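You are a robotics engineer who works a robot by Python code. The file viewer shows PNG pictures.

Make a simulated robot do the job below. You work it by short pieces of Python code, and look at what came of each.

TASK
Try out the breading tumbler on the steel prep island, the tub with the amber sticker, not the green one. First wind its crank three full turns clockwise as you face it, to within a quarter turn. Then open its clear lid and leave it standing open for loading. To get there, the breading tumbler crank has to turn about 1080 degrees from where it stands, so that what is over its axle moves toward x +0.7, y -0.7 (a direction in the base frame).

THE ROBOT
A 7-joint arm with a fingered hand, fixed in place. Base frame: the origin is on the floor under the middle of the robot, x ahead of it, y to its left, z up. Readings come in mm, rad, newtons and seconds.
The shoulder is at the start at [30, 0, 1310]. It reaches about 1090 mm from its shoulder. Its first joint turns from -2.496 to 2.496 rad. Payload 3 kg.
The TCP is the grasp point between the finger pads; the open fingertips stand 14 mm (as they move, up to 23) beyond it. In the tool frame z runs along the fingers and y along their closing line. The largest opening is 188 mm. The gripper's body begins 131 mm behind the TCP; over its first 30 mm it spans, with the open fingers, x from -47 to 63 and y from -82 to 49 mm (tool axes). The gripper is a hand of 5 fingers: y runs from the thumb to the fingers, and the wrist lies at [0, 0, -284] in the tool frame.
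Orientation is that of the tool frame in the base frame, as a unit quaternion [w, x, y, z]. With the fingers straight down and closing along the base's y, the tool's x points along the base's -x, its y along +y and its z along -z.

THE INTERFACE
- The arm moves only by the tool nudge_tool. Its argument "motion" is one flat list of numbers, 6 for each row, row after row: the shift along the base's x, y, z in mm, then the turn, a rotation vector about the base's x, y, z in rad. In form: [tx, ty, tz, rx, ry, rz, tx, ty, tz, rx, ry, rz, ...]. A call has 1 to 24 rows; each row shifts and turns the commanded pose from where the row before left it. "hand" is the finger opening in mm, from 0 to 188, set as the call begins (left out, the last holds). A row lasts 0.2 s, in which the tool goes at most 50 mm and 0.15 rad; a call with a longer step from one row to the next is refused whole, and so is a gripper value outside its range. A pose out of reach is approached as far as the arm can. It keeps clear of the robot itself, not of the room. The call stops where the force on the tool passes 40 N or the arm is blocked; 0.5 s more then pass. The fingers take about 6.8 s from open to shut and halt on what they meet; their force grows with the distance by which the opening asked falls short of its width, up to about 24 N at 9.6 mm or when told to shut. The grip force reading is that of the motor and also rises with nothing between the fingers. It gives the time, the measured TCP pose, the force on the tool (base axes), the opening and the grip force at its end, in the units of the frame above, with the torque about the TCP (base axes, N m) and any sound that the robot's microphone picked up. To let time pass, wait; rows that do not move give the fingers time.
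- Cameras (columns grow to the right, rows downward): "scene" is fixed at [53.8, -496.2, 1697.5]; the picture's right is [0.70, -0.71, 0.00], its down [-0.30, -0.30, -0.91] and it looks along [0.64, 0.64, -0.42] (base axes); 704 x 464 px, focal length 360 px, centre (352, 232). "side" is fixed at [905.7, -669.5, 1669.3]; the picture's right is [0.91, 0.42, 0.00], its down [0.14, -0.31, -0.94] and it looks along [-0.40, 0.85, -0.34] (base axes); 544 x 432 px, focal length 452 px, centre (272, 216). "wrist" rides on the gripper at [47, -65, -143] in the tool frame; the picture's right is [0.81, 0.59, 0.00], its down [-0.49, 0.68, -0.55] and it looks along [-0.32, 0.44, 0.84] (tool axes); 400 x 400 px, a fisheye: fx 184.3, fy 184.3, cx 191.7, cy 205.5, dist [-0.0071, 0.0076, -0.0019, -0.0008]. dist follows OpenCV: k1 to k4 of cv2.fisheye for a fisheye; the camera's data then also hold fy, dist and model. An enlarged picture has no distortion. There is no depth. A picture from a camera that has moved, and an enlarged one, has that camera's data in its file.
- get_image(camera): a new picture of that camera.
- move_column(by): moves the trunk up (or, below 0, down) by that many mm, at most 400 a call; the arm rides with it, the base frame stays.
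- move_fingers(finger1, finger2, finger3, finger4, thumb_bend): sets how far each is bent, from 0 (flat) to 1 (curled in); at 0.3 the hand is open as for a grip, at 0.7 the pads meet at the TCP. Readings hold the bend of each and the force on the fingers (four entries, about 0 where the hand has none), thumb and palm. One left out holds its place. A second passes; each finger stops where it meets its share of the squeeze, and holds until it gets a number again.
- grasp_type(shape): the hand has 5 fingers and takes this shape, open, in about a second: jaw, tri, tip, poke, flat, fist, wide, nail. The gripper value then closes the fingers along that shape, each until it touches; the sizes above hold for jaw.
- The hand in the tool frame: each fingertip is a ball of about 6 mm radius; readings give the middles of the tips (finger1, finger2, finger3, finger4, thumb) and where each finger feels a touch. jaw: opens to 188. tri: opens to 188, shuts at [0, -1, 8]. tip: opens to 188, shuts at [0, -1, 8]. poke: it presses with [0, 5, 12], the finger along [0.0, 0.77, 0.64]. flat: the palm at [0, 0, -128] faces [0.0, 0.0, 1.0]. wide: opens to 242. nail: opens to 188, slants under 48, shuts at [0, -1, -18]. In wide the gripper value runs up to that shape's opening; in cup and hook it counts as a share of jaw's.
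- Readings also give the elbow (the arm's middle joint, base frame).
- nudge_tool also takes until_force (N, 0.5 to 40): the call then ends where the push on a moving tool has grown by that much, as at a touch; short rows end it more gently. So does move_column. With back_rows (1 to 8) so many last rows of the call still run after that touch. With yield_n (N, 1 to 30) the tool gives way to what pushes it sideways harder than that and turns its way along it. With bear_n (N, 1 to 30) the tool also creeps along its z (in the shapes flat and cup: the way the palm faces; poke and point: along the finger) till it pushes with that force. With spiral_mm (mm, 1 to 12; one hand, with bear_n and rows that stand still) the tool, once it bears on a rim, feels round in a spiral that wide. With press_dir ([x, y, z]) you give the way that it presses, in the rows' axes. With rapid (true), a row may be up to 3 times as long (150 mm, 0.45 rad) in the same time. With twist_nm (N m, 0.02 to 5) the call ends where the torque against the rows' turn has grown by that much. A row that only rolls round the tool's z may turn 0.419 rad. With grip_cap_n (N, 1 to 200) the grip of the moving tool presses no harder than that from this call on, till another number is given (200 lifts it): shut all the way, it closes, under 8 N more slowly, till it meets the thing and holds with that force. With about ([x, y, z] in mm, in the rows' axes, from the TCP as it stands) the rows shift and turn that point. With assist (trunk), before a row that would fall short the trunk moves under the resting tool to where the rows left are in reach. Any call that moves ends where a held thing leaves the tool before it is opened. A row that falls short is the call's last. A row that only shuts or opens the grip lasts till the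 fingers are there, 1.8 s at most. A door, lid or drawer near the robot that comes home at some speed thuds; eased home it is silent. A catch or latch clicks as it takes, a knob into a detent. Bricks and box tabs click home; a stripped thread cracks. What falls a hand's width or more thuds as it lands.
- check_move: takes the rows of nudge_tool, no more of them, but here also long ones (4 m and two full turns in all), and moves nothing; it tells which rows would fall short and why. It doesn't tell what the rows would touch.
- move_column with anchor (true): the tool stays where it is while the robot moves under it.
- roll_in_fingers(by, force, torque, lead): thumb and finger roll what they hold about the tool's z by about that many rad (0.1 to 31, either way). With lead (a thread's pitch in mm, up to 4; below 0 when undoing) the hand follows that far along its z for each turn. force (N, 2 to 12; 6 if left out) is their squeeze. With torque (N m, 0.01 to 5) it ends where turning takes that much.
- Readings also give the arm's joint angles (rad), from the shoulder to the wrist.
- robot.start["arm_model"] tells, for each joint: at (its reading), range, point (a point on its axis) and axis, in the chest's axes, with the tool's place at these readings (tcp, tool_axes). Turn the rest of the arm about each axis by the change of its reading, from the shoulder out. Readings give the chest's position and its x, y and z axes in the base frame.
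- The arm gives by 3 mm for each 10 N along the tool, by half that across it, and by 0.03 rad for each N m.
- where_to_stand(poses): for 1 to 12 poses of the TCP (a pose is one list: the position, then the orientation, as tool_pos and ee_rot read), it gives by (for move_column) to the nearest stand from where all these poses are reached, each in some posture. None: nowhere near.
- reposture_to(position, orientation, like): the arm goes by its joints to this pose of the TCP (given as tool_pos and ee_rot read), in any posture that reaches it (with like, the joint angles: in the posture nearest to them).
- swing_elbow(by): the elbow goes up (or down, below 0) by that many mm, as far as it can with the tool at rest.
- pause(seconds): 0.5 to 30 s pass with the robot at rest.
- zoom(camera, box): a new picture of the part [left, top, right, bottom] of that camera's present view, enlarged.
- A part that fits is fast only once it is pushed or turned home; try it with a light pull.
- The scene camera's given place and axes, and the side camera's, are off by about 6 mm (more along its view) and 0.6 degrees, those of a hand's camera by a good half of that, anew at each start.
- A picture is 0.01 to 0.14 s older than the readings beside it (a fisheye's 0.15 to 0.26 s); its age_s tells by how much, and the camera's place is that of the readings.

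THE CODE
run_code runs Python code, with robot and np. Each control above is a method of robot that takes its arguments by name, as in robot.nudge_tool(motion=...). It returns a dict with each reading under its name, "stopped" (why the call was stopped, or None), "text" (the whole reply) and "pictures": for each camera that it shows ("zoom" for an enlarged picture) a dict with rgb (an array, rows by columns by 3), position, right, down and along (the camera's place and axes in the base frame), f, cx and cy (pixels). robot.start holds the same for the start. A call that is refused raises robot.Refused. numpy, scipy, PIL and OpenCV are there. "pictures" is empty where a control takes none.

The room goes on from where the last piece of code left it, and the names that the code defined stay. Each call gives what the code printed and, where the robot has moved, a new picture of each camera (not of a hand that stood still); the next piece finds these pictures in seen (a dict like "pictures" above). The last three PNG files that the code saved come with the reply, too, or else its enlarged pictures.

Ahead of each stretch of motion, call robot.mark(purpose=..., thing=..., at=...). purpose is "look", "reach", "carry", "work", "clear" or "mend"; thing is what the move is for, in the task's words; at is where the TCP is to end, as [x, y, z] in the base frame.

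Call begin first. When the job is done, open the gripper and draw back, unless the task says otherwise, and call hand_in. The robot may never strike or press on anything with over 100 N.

Request:
begin()

```text
The code runs in /workdir/runs/start0.
time: 0.0
tool_pos: [423.5, -103.1, 1523.4]
ee_rot: [0.0, 0.001, 1.0, 0.0]
force: [0.0, 0.7, 0.4]
ft_torque: [0.01, 0.01, 0.0]
grip_width: 187.3
finger_force: 0.0
shape: jaw
bend: [0.3, 0.3, 0.3, 0.3, 0.3]
finger forces: [0.0, 0.1, 0.0, 0.1, 0.0, 0.0]
fingertips: [[94.7, -31.2, 8.5], [59.1, 80.1, 8.1], [-58.8, 81.6, 8.1], [-94.3, -31.3, 8.4], [-0.3, -100.1, 7.7]]
joint angles: [-0.106, 0.108, 0.171, 0.18, -0.368, 0.684, -1.754]
elbow: [225.5, -66.6, 1810.2]
trunk travel left (down, up): [-418.0, 72.0]
chest position: [0.1, -0.8, 1394.4]
chest axes: [[1.0, 0.0, 0.0], [0.0, 1.0, 0.0], [0.0, 0.0, 1.0]]
at 0 s; pictures: scene, wrist, side
```

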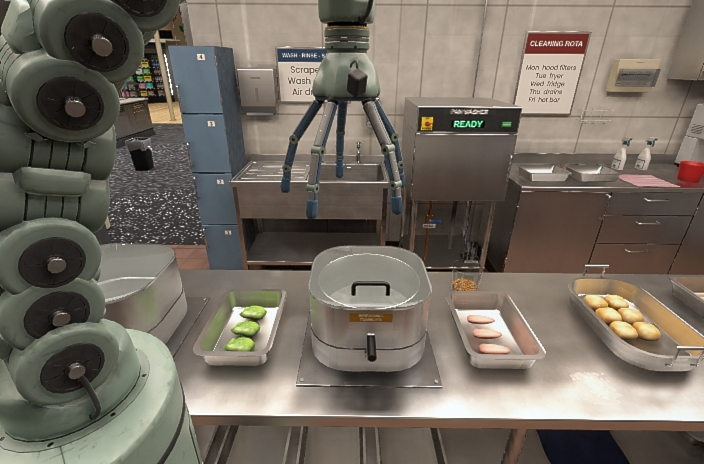

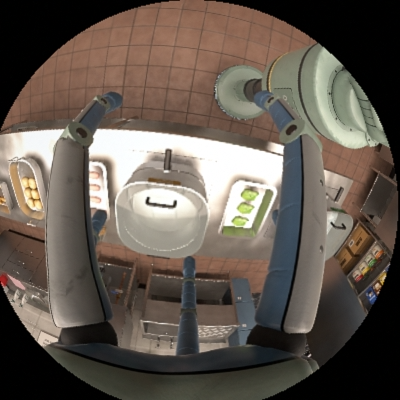

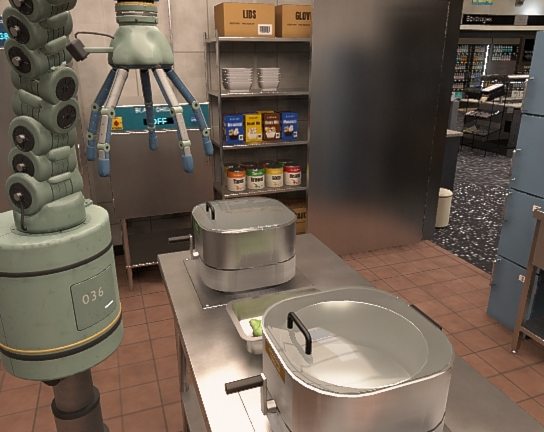

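```python
print(robot.start['text'] if 'text' in robot.start else '')
print(robot.start['arm_model'])
for k,v in robot.start['pictures'].items():
    print(k,{a:b for a,b in v.items() if a!='rgb'})
z1=robot.zoom(camera='scene',box=[290,235,450,395])
z2=robot.zoom(camera='side',box=[210,272,370,432])
z3=robot.zoom(camera='wrist',box=[105,140,225,260])
for z in (z1,z2,z3):
    v=z['pictures']['zoom'];print(v['rgb'].shape,{a:b for a,b in v.items() if a!='rgb'})
```

```text
time: 0.0
tool_pos: [423.5, -103.1, 1523.4]
ee_rot: [0.0, 0.001, 1.0, 0.0]
force: [0.0, 0.7, 0.4]
ft_torque: [0.01, 0.01, 0.0]
grip_width: 187.3
finger_force: 0.0
shape: jaw
bend: [0.3, 0.3, 0.3, 0.3, 0.3]
finger forces: [0.0, 0.1, 0.0, 0.1, 0.0, 0.0]
fingertips: [[94.7, -31.2, 8.5], [59.1, 80.1, 8.1], [-58.8, 81.6, 8.1], [-94.3, -31.3, 8.4], [-0.3, -100.1, 7.7]]
joint angles: [-0.106, 0.108, 0.171, 0.18, -0.368, 0.684, -1.754]
elbow: [225.5, -66.6, 1810.2]
trunk travel left (down, up): [-418.0, 72.0]
chest position: [0.1, -0.8, 1394.4]
chest axes: [[1.0, 0.0, 0.0], [0.0, 1.0, 0.0], [0.0, 0.0, 1.0]]
{'at': [-0.10647, 0.10873, 0.17139, 0.17907, -0.36739, 0.68399, -1.75458], 'range': [[-2.46091, 2.46091], [-0.41888, 0.64577], [-0.62832, 0.62832], [-0.29671, 0.64577], [-2.86234, 2.86234], [-0.68068, 0.68068], [-3.00197, 3.00197]], 'point': [[30.0, 0.0, -85.0], [49.5, 2.1, 119.4], [88.9, -4.1, 233.4], [225.2, -67.0, 417.6], [278.1, -76.8, 445.7], [423.2, -103.7, 412.6], [423.2, -103.7, 352.6]], 'axis': [[0.0, 0.0, -1.0], [-0.3189, 2.983, 0.0], [1.884, 0.2014, -0.6404], [0.0276, 3.7917, 1.2736], [0.8716, -0.1618, 0.4628], [0.5476, 2.9496, -0.0001], [0.0001, -0.0001, -1.0]], 'slides': [False, False, False, False, False, False, False], 'tcp': [423.2, -103.7, 128.7], 'tool_axes': [[-1.0, -0.0002, -0.0001], [-0.0002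, 1.0, -0.0001], [0.0001, -0.0001, -1.0]]}
scene {'position': array([  53.8, -496.2, 1697.5]), 'right': array([ 0.7046, -0.7096,  0.    ]), 'down': array([-0.3012, -0.2991, -0.9054]), 'along': array([ 0.6425,  0.638 , -0.4245]), 'f': 359.8, 'cx': 352.0, 'cy': 232.0, 'age_s': 0.099}
wrist {'position': array([ 376.5, -169.8, 1668.1]), 'right': array([-8.095e-01,  5.870e-01,  6.000e-04]), 'down': array([0.4921, 0.6782, 0.5458]), 'along': array([ 0.32  ,  0.4421, -0.8379]), 'f': 184.3, 'cx': 191.7, 'cy': 205.5, 'fy': 184.3, 'dist': array([-0.0071,  0.0076, -0.0019, -0.0008]), 'model': 'fisheye', 'age_s': 0.226}
side {'position': array([ 905.7, -669.5, 1669.3]), 'right': array([0.9061, 0.4231, 0.    ]), 'down': array([ 0.1437, -0.3078, -0.9405]), 'along': array([-0.3979,  0.8522, -0.3397]), 'f': 452.4, 'cx': 272.0, 'cy': 216.0, 'age_s': 0.075}
(464, 704, 3) {'position': array([  53.8, -496.2, 1697.5]), 'right': array([ 0.7046, -0.7096,  0.    ]), 'down': array([-0.3012, -0.2991, -0.9054]), 'along': array([ 0.6425,  0.638 , -0.4245]), 'f': 1043.6, 'cx': 299.8, 'cy': -8.7, 'age_s': 0.099}
(432, 544, 3) {'position': array([ 905.7, -669.5, 1669.3]), 'right': array([0.9061, 0.4231, 0.    ]), 'down': array([ 0.1437, -0.3078, -0.9405]), 'along': array([-0.3979,  0.8522, -0.3397]), 'f': 1221.4, 'cx': 223.4, 'cy': -151.2, 'age_s': 0.075}
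(400, 400, 3) {'position': array([ 376.5, -169.8, 1668.1]), 'right': array([-8.095e-01,  5.870e-01,  6.000e-04]), 'down': array([0.4921, 0.6782, 0.5458]), 'along': array([ 0.32  ,  0.4421, -0.8379]), 'f': 544.1, 'cx': 293.3, 'cy': 219.7, 'age_s': 0.226}
at 0 s; pictures: 002_zoom.png, 003_zoom.png, 004_zoom.png
```

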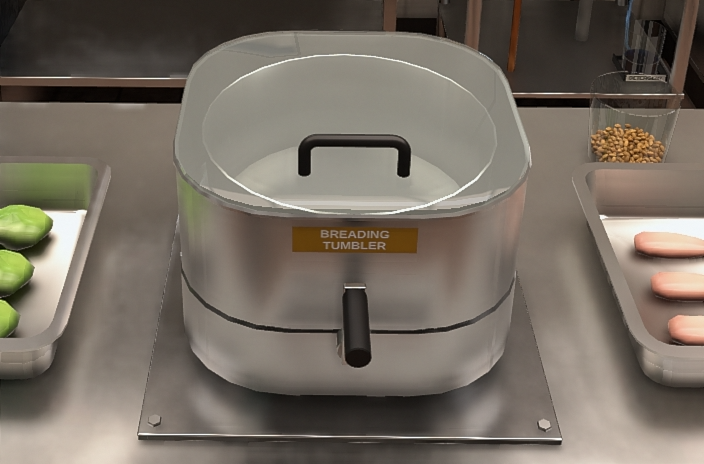

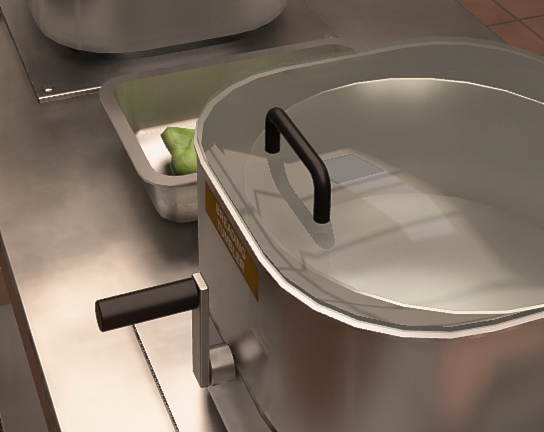

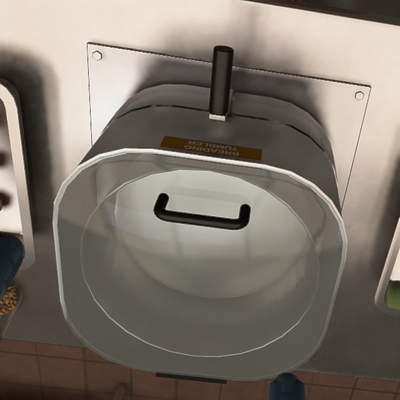

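```python
from PIL import Image
import cv2
P={}
P['sc1']=z1['pictures']['zoom'];P['sd1']=z2['pictures']['zoom'];P['wr1']=z3['pictures']['zoom']
def zm(name,cam,box,s=2):
    v=robot.zoom(camera=cam,box=box)['pictures']['zoom'];P[name]=v
    Image.fromarray(cv2.resize(v['rgb'],None,fx=s,fy=s,interpolation=cv2.INTER_CUBIC)).save(name+'.png')
    return v
zm('sc2','scene',[312,300,430,378])
zm('sd2','side',[215,355,305,427])
zm('wr2','wrist',[130,142,197,209])
```

```text
at 0 s; pictures: sc2.png, sd2.png, wr2.png
```

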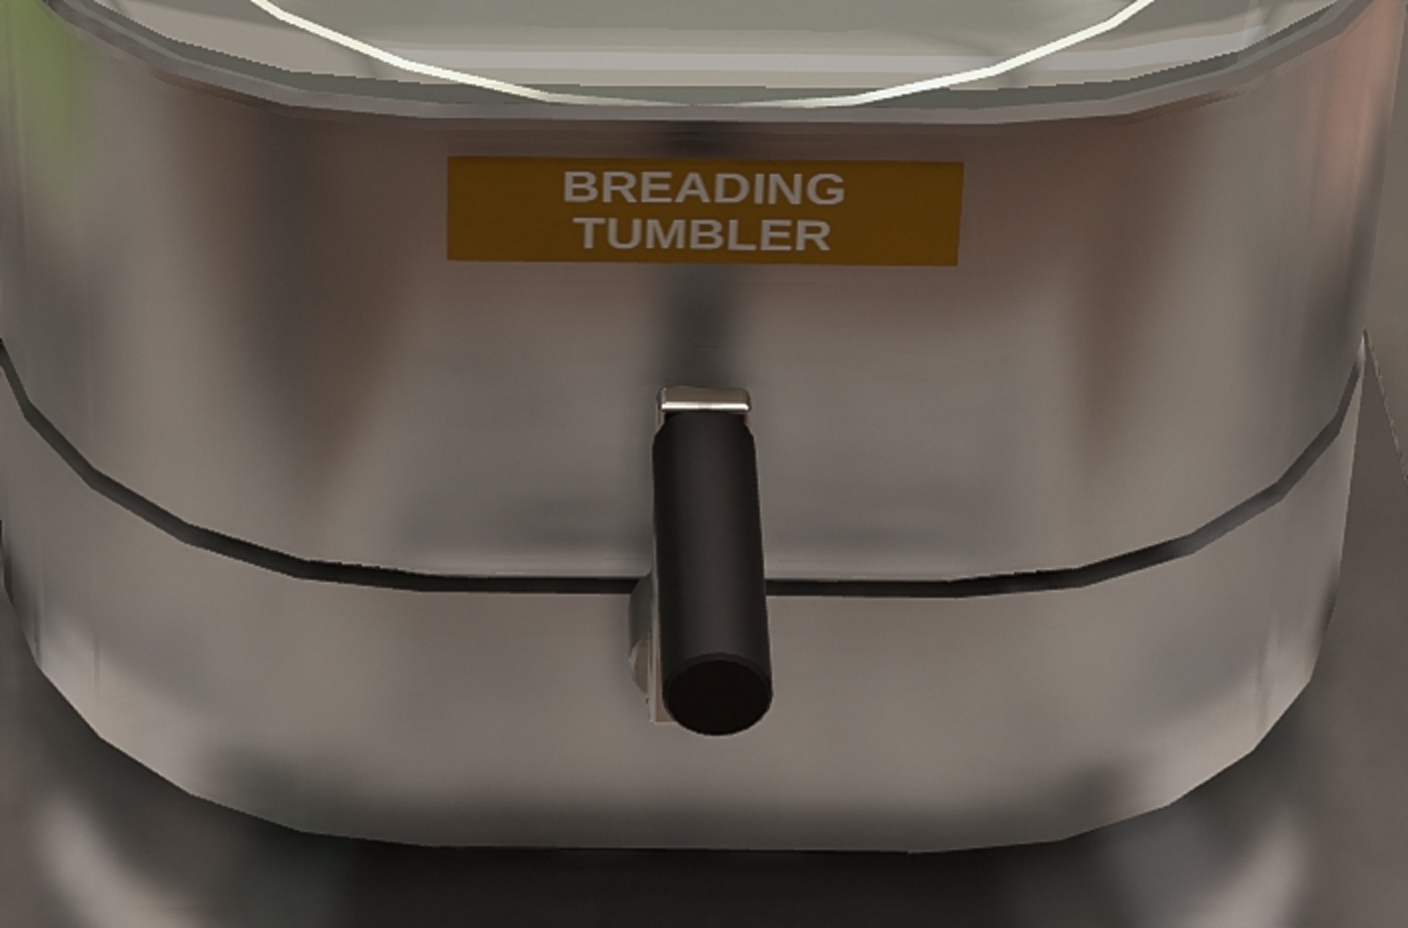

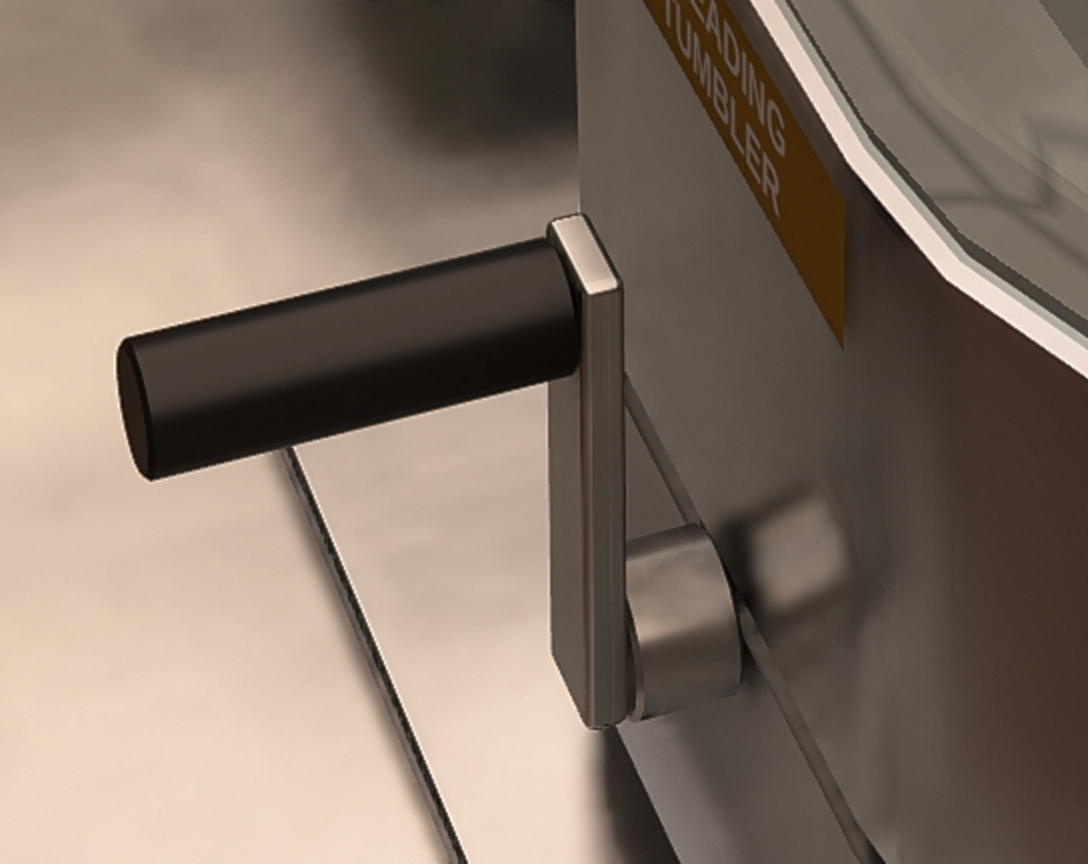

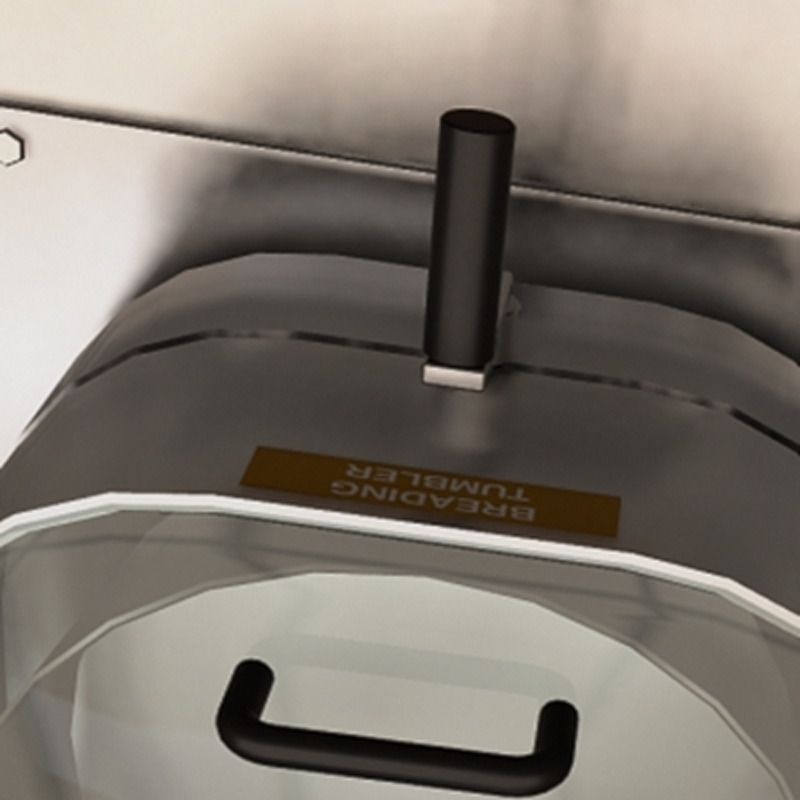

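```python
np.set_printoptions(precision=3,suppress=True,linewidth=150)
def ray(n,u,v,s=1):
    c=P[n]
    u=(u+0.5)/s-0.5 if s!=1 else u; v=(v+0.5)/s-0.5 if s!=1 else v
    d=np.array(c['along'])+np.array(c['right'])*(u-c['cx'])/c['f']+np.array(c['down'])*(v-c['cy'])/c['f']
    return np.array(c['position'],float),d/np.linalg.norm(d)
def tri(*rs):
    A=np.zeros((3,3));b=np.zeros(3)
    for o,d in rs:
        M=np.eye(3)-np.outer(d,d);A+=M;b+=M@o
    p=np.linalg.solve(A,b)
    return p,np.array([np.linalg.norm(np.cross(p-o,d)) for o,d in rs])
def proj(n,p,s=1):
    c=P[n];q=np.array(p)-c['position'];z=q@c['along']
    return np.array([(c['cx']+c['f']*(q@c['right'])/z+.5)*s-.5,(c['cy']+c['f']*(q@c['down'])/z+.5)*s-.5])
pts={}
pts['tip']=tri(ray('sc2',717,697,2),ray('sd2',134,410,2),ray('wr2',478,122,2))
pts['armtop']=tri(ray('sc2',705,396,2),ray('sd2',585,253,2),ray('wr2',454,377,2))
pts['footL']=tri(ray('sc1',304,173),ray('sd1',272,150),ray('wr2',560,716,2))
pts['footR']=tri(ray('sc1',404,174),ray('sd1',322,219),ray('wr2',255,674,2))
pts['stBR']=tri(ray('sc2',958,265,2),ray('sd2',843,348,2),ray('wr2',258,446,2))
pts['stTR']=tri(ray('sc2',964,162,2),ray('sd2',845,203,2),ray('wr2',240,485,2))
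pts['stTL']=tri(ray('sc2',447,156,2),ray('sd1',205,181),ray('wr2',619,538,2))
pts['stBL']=tri(ray('sc2',447,260,2),ray('sd1',206,214),ray('wr2',621,497,2))
pts['plateL']=tri(ray('sc1',138,435),ray('wr1',370,86),ray('sd1',135,322))
pts['plateL2']=tri(ray('sc1',138,435),ray('wr1',370,86))
pts['plateR']=tri(ray('sc1',562,439),ray('wr1',87,42))
for k,v in pts.items():print(k,v)
zm('sd3','side',[365,280,465,360])
zm('sc3','scene',[312,238,430,316])
zm('sd4','side',[255,295,345,367])
```

```text
tip (array([ 535.68 ,  -81.145, 1074.261]), array([1.712, 0.572, 1.797]))
armtop (array([ 589.052,  -28.482, 1084.174]), array([2.508, 1.072, 2.721]))
footL (array([ 609.428,   55.051, 1149.446]), array([3.447, 2.352, 4.221]))
footR (array([ 672.914,   -9.005, 1149.659]), array([3.526, 1.354, 3.699]))
stBR (array([ 644.022,  -51.011, 1101.467]), array([2.774, 1.109, 2.853]))
stTR (array([ 644.118,  -50.905, 1128.376]), array([2.735, 1.196, 2.927]))
stTL (array([ 566.966,   27.206, 1127.542]), array([3.282, 2.335, 3.847]))
stBL (array([ 567.75 ,   27.399, 1098.801]), array([3.001, 2.767, 3.527]))
plateL (array([450.599, 116.153, 890.235]), array([7.551, 6.137, 6.166]))
plateL2 (array([443.89 , 105.705, 915.453]), array([2.407, 2.407]))
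plateR (array([ 728.26 , -171.73 ,  902.482]), array([0.689, 0.689]))
at 0 s; pictures: sd3.png, sc3.png, sd4.png
```

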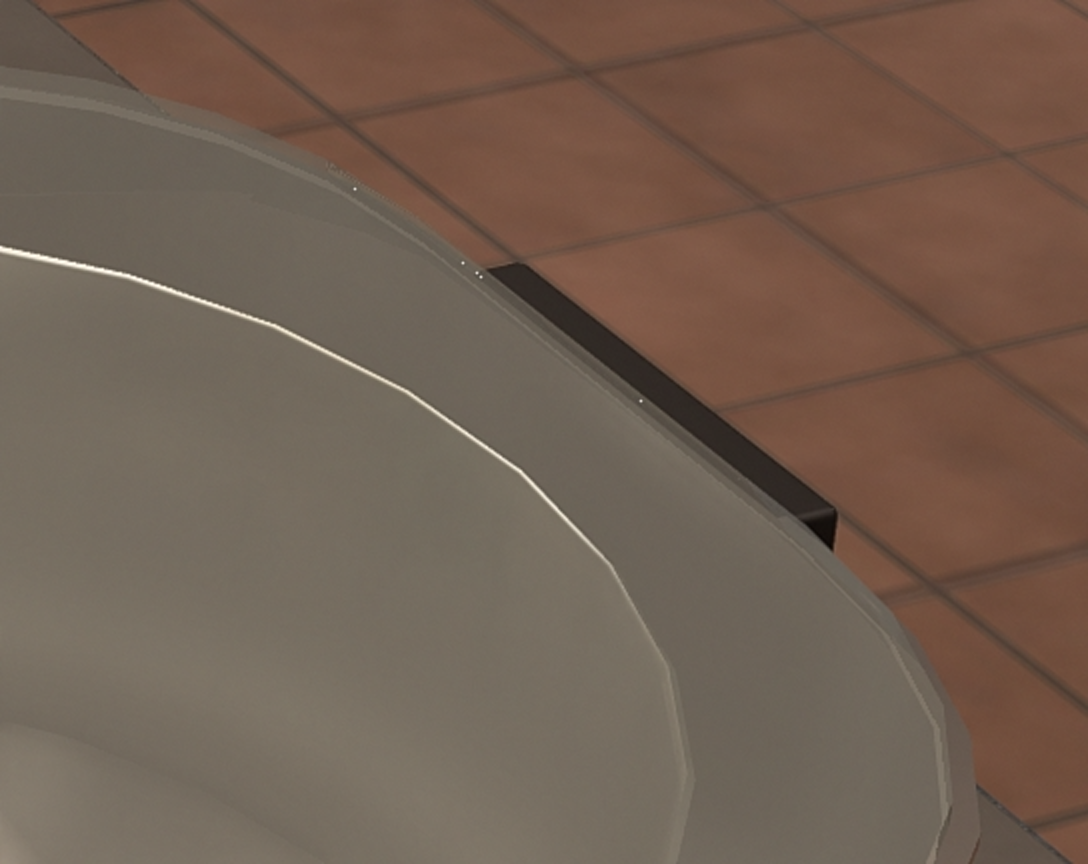

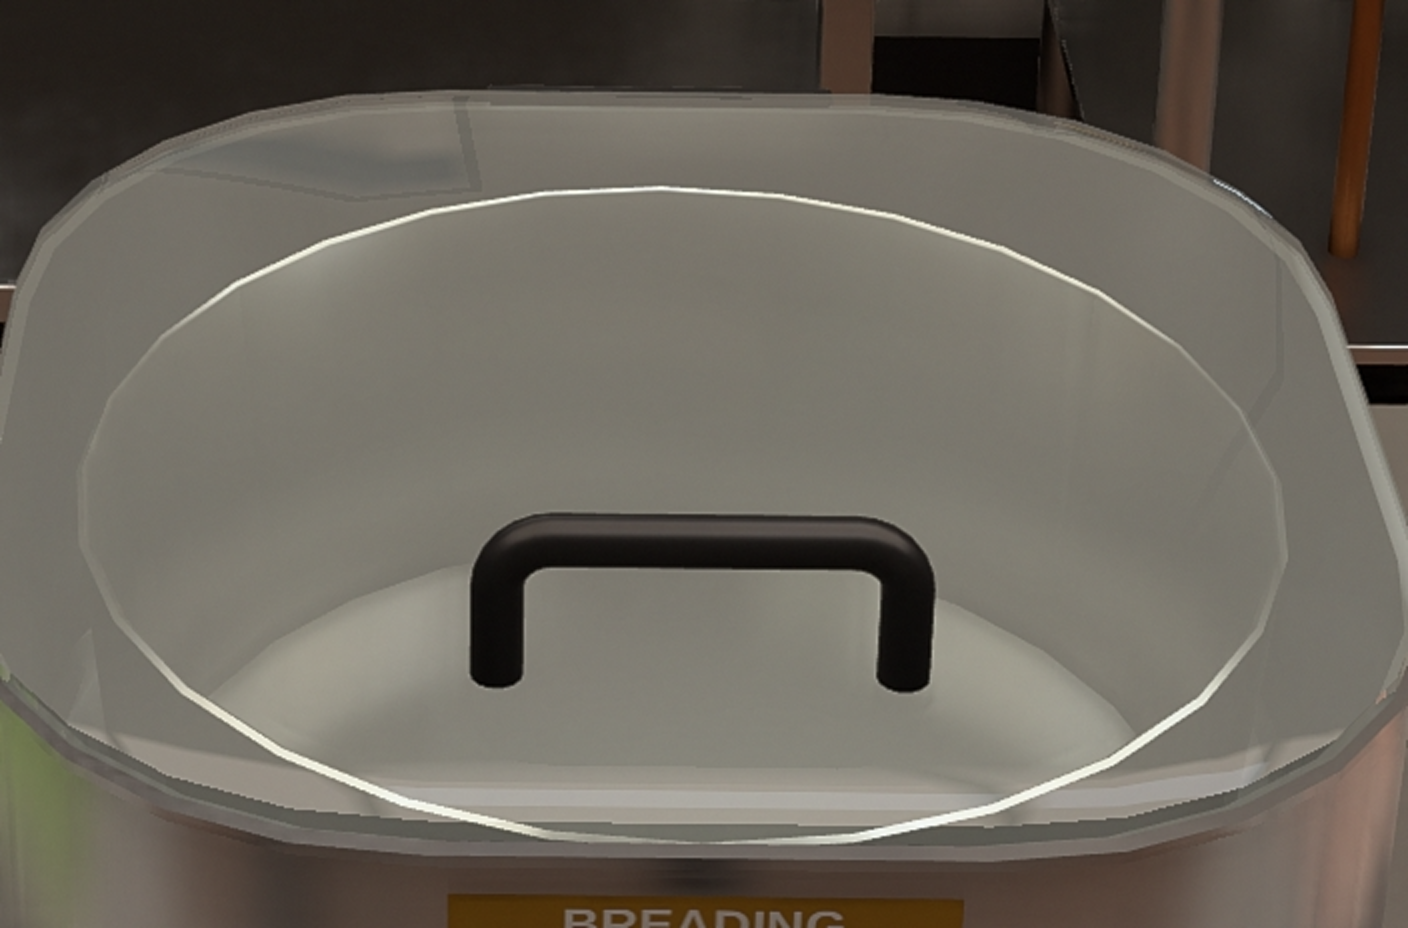

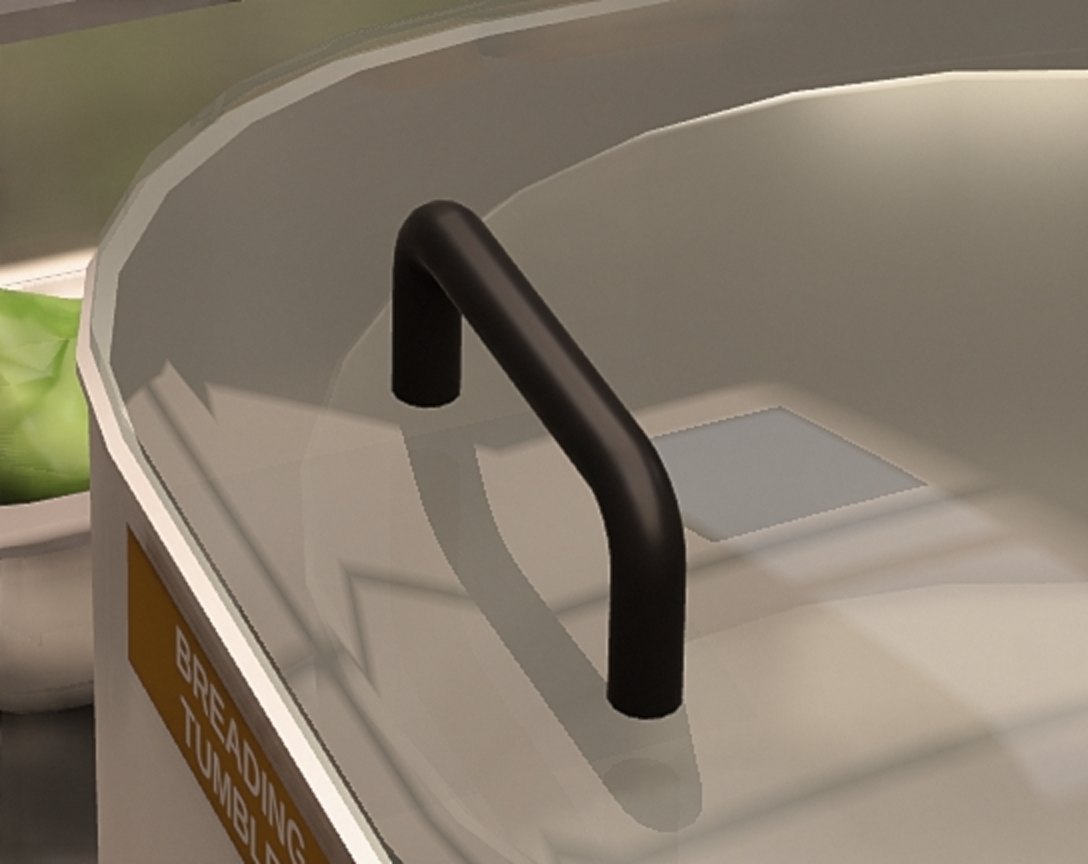

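```python
print(np.degrees(np.arctan2(*(pts['stTR'][0]-pts['stTL'][0])[[1,0]])),np.degrees(np.arctan2(*(pts['footR'][0]-pts['footL'][0])[[1,0]])))
def onplane(r,nrm,val):
    o,d=r;t=(val-o@nrm)/(d@nrm);return o+t*d
Z=np.array([0,0,1.])
for nm,a,b in (('sc1',(138,435),(562,439)),('wr1',(370,86),(87,42))):
    A=onplane(ray(nm,*a),Z,905);B=onplane(ray(nm,*b),Z,905);print(A,B,np.degrees(np.arctan2(*(B-A)[[1,0]])))
ang=np.radians(45)
N=np.array([np.cos(ang),np.sin(ang),0]);Rr=np.array([np.sin(ang),-np.cos(ang),0])
L=lambda p:np.array([p@N,p@Rr,p[2]])
W=lambda n,r,z:N*n+Rr*r+Z*z
pts['footL']=tri(ray('sc3',496,672,2),ray('sd4',425,393,2),ray('wr2',560,716,2))
pts['footR']=tri(ray('sc3',903,676,2),ray('sd4',645,700,2),ray('wr2',255,674,2))
pts['hL']=tri(ray('sc3',490,86,2),ray('sd3',522,263,2),ray('wr1',225,384))
pts['hR']=tri(ray('sc3',830,90,2),ray('sd3',837,510,2),ray('wr1',156,377))
for k,v in pts.items():print(k,L(v[0]),v[1])
r0=L(pts['armtop'][0])[1]
for nm,uv,off in [('tip',(134,410),0),('tiptop',(127,338),0),('tipbot',(150,480),0),('gripbase',(563,308),0),('armtop',(585,253),0),('arm near top front',(586,293),10),('arm near top back',(622,286),10),('arm near bot front',(590,729),10),('arm near bot back',(626,720),10),('arm far bot',(552,657),-10),('arm far top',(548,222),-10),('hub top',(697,524),0),('hub bot',(733,697),0),('hub mid',(715,610),0)]:
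    print(nm,L(onplane(ray('sd2',*uv,2),Rr,r0+off)))
nh=L(pts['footL'][0])[0]/2+L(pts['footR'][0])[0]/2
for uv in [(703,515),(703,542),(703,568),(471,620),(523,620),(496,672),(903,676)]:
    print(uv,L(onplane(ray('sc3',*uv,2),N,nh)))
print(L(onplane(ray('sd4',535,350,2),N,nh)))
print('rim front',L(onplane(ray('sc3',703,845,2),Z,1145)),L(onplane(ray('wr2',430,527,2),Z,1145)))
```

```text
-45.35409902685103 -45.25577656586912
[450.518 111.655 905.   ] [ 726.78  -173.118  905.   ] -45.86922341514658
[443.209 111.432 905.   ] [ 726.532 -171.273  905.   ] -44.937569889115665
tip [ 321.405  436.161 1074.261] [1.712 0.572 1.797]
armtop [ 396.383  436.662 1084.174] [2.508 1.072 2.721]
footL [ 469.974  392.105 1149.517] [3.443 2.617 4.237]
footR [ 469.466  481.963 1149.717] [3.018 1.679 3.5  ]
stBR [ 419.322  491.462 1101.467] [2.774 1.109 2.853]
stTR [ 419.465  491.456 1128.376] [2.735 1.196 2.927]
stTL [ 420.143  381.668 1127.542] [3.282 2.335 3.847]
stBL [ 420.834  382.086 1098.801] [3.001 2.767 3.527]
plateL [400.754 236.489 890.235] [7.551 6.137 6.166]
plateL2 [388.622 239.133 915.453] [2.407 2.407]
plateR [393.526 636.388 902.482] [0.689 0.689]
hL [ 768.275  390.249 1142.94 ] [5.866 4.259 7.867]
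hR [ 768.687  486.852 1142.492] [6.079 3.678 7.768]
tip [ 320.725  436.662 1074.609]
tiptop [ 320.105  436.662 1088.62 ]
tipbot [ 322.81   436.662 1060.385]
gripbase [ 391.632  436.662 1073.943]
armtop [ 395.438  436.662 1083.659]
arm near top front [ 392.18   446.662 1084.544]
arm near top back [ 398.226  446.662 1084.189]
arm near bot front [392.279 446.662 997.07 ]
arm near bot back [398.537 446.662 996.901]
arm far bot [392.416 426.662 994.328]
arm far top [ 392.532  426.662 1082.888]
hub top [ 414.601  436.662 1023.683]
hub bot [421.064 436.662 985.511]
hub mid [ 417.805  436.662 1004.86 ]
(703, 515) [ 469.72   440.098 1190.929]
(703, 542) [ 469.72   440.251 1184.033]
(703, 568) [ 469.72  440.4  1177.35]
(471, 620) [ 469.72   390.022 1163.982]
(523, 620) [ 469.72   401.379 1163.955]
(496, 672) [ 469.72   395.506 1150.316]
(903, 676) [ 469.72   485.028 1149.037]
[ 469.72   433.163 1181.141]
rim front [ 415.077  438.334 1145.   ] [ 417.862  432.186 1145.   ]
at 0 s; pictures: none, as the robot has not moved
```

```python
from scipy.spatial.transform import Rotation as Rot
P['sc0']=robot.start['pictures']['scene'];P['sd0']=robot.start['pictures']['side']
zm('sc5','scene',[250,70,470,225]);zm('sd5','side',[60,20,240,180]);zm('sc6','scene',[280,350,460,450])
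def quat(M):
    q=Rot.from_matrix(M).as_quat();return [q[3],q[0],q[1],q[2]]
def ori(tilt,roll,yaw=0):
    # tool z = N tilted down by tilt; roll 0: tool y points down-ish (thumb on top)
    Nn=Rot.from_rotvec(Z*np.radians(yaw)).apply(N)
    t=np.radians(tilt);z=Nn*np.cos(t)-Z*np.sin(t);y=-(Nn*np.sin(t)+Z*np.cos(t));x=np.cross(y,z)
    return np.column_stack([x,y,z])@Rot.from_rotvec([0,0,np.radians(roll)]).as_matrix()
for tilt in (0,15,30,45,60,90):
  for roll in (0,180):
    poses=[list(W(355,436.5+70*np.sin(a),1004.5+70*np.cos(a)))+quat(ori(tilt,roll)) for a in np.arange(8)*np.pi/4]
    r=robot.where_to_stand(poses=[[float(x) for x in p] for p in poses]);print(tilt,roll,r['text'])
```

```text
0 0 by: -200.0
0 180 by: -200.0
15 0 by: -100.0
15 180 by: -100.0
30 0 by: 0.0
30 180 by: 0.0
45 0 by: 0.0
45 180 by: 0.0
60 0 by: 0.0
60 180 by: 0.0
90 0 by: 0.0
90 180 by: 0.0
at 0 s; pictures: scene, wrist, side, sc5.png, sd5.png, sc6.png
```

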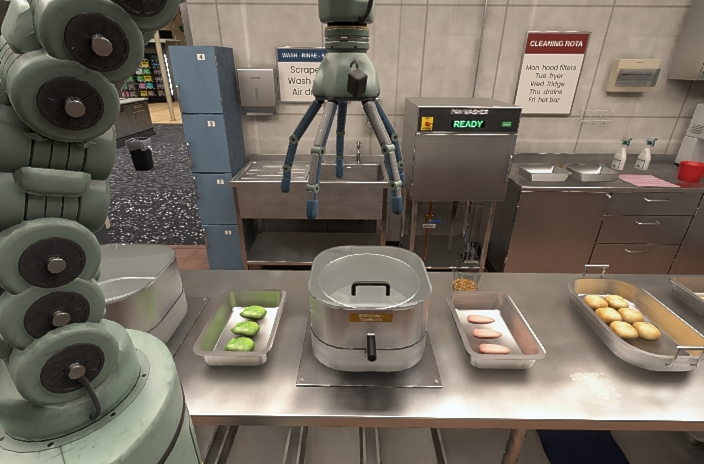

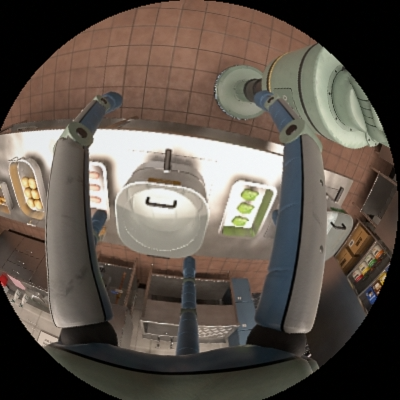

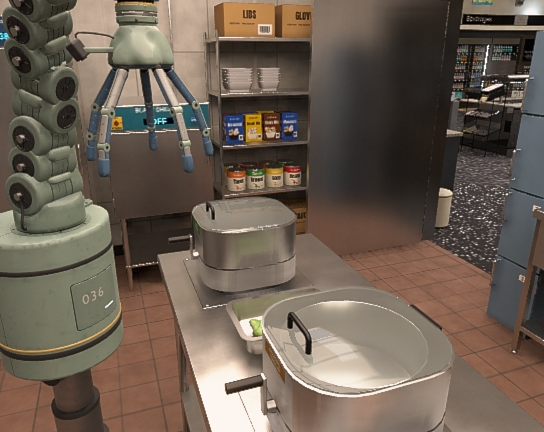

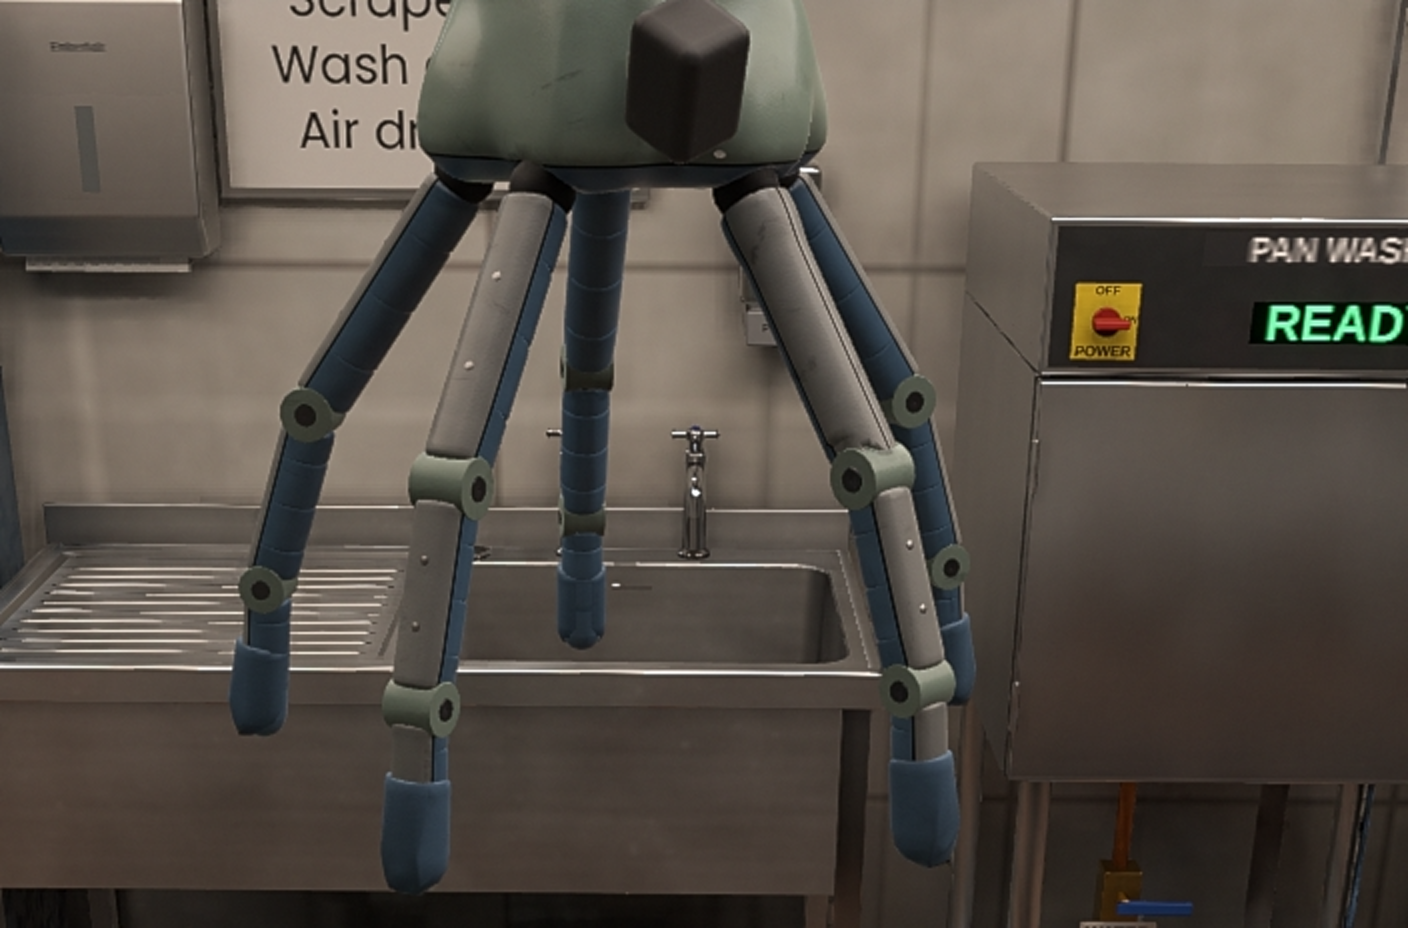

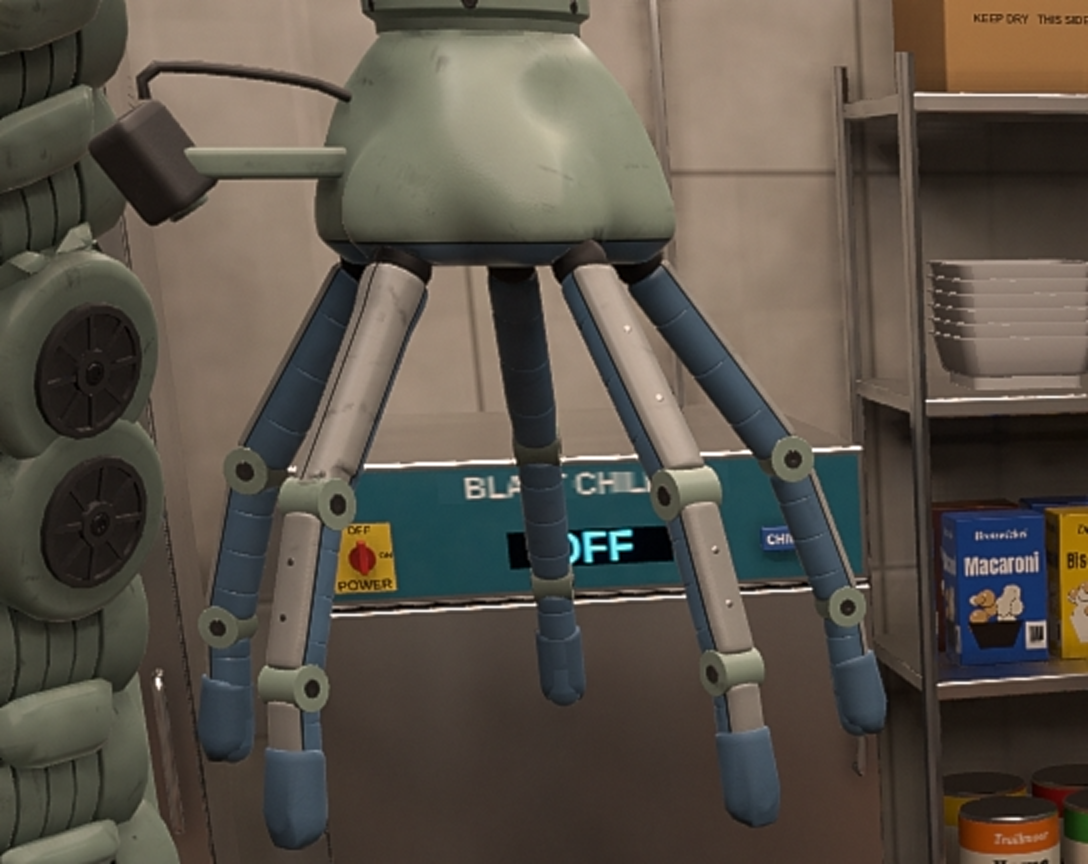

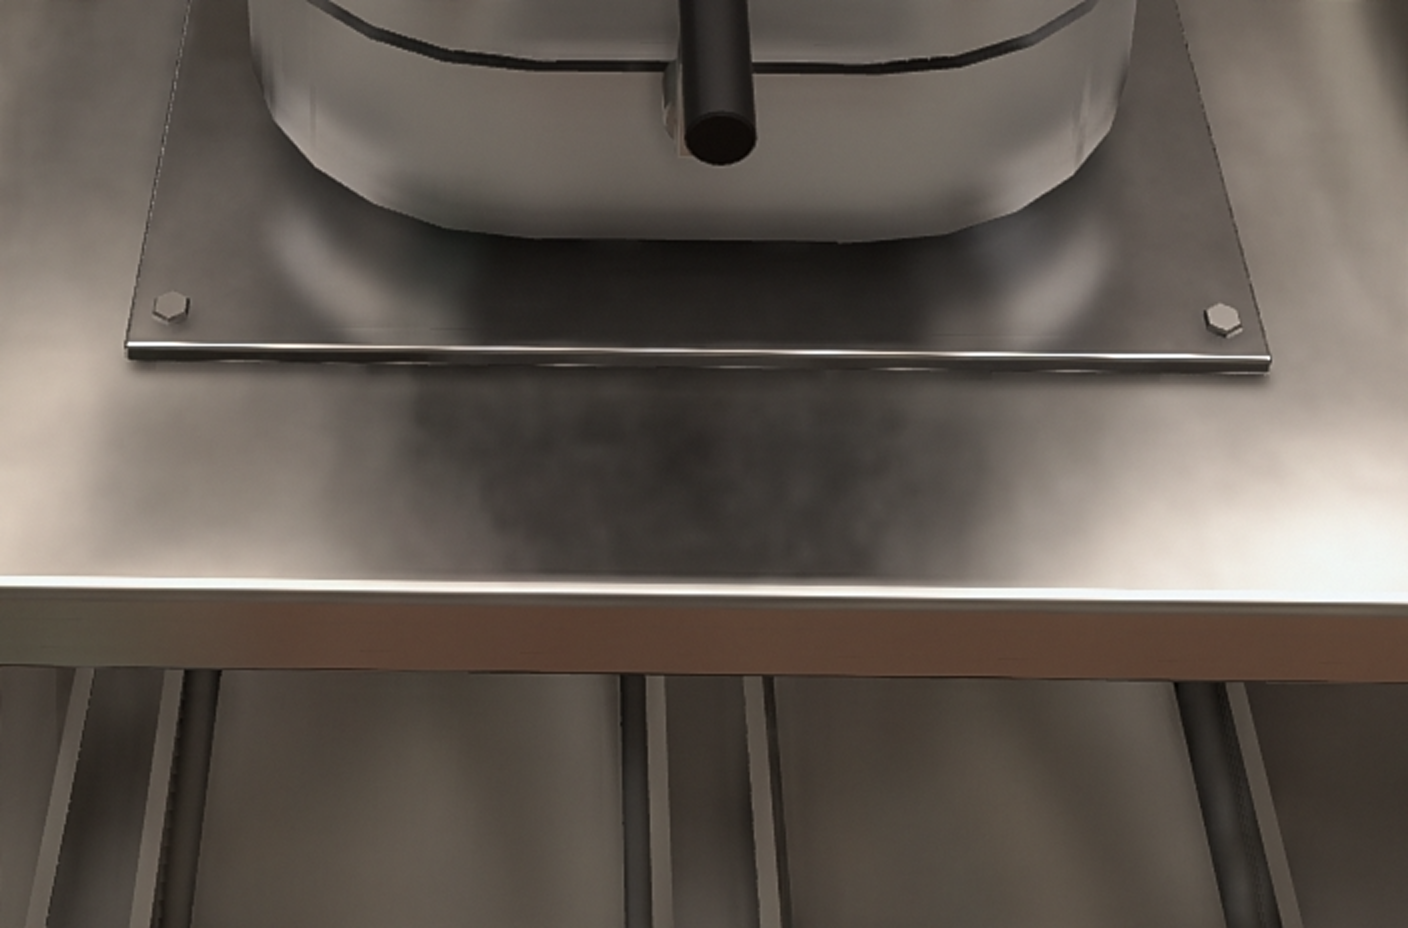

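```python
print('table edge',L(onplane(ray('sc6',700,590,2),Z,900)),L(onplane(ray('sd1',25,330),Z,900)),L(onplane(ray('wr1',330,11),Z,900)))
print('plate edge',L(onplane(ray('sc6',700,350,2),Z,906)),L(onplane(ray('sd2',370,640,2),Z,906)),L(onplane(ray('wr2',400,165,2),Z,906)))
tp=np.array(robot.start['tool_pos']);q=robot.start['ee_rot'];R0=Rot.from_quat([q[1],q[2],q[3],q[0]]).as_matrix()
for f in robot.start['fingertips']:
    p=tp+R0@np.array(f);print(f,proj('sc5',p,2),proj('sd5',p,2))
# thumb joints
for nm,a,b in [('base',(745,185),(400,262)),('j1',(872,472),(318,498)),('j2',(917,686),(294,686)),('tip',(925,838),(296,820))]:
    p,e=tri(ray('sc5',*a,2),ray('sd5',*b,2));print(nm,R0.T@(p-tp),e)
def Rq(q):return Rot.from_quat([q[1],q[2],q[3],q[0]]).as_matrix()
def rows_of(p0,M0,poses):
    out=[]
    for p,M in poses:
        out+=list(np.array(p)-p0)+list(Rot.from_matrix(M@M0.T).as_rotvec());p0=np.array(p);M0=M
    return [float(x) for x in out]
print(L(tp))
for roll in range(-180,180,45):
    print(roll,np.degrees(Rot.from_matrix(ori(90,roll)@R0.T).magnitude()))
```

```text
table edge [305.497 434.593 900.   ] [300.087 232.514 900.   ] [300.819 311.134 900.   ]
plate edge [394.652 438.692 906.   ] [390.776 320.791 906.   ] [392.494 475.694 906.   ]
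[94.7, -31.2, 8.5] [375.985 855.997] [223.039 719.788]
[59.1, 80.1, 8.1] [221.698 709.261] [556.578 665.173]
[-58.8, 81.6, 8.1] [542.57  621.819] [857.586 694.144]
[-94.3, -31.3, 8.4] [906.485 676.758] [741.708 781.393]
[-0.3, -100.1, 7.7] [882.781 822.703] [290.983 798.603]
base [  -7.716  -46.374 -126.692] [1.816 1.816]
j1 [ -8.506 -85.862 -69.443] [0.809 0.809]
j2 [  -8.38  -101.817  -23.511] [0.448 0.448]
tip [  -7.814 -106.755   11.443] [0.315 0.315]
[ 226.557  372.362 1523.4  ]
-180 44.88540847917101
-135 89.885408479171
-90 134.88540847917102
-45 179.88540847917102
0 135.114591520829
45 90.114591520829
90 45.114591520828995
135 0.11459152082900667
at 0 s; pictures: none, as the robot has not moved
```

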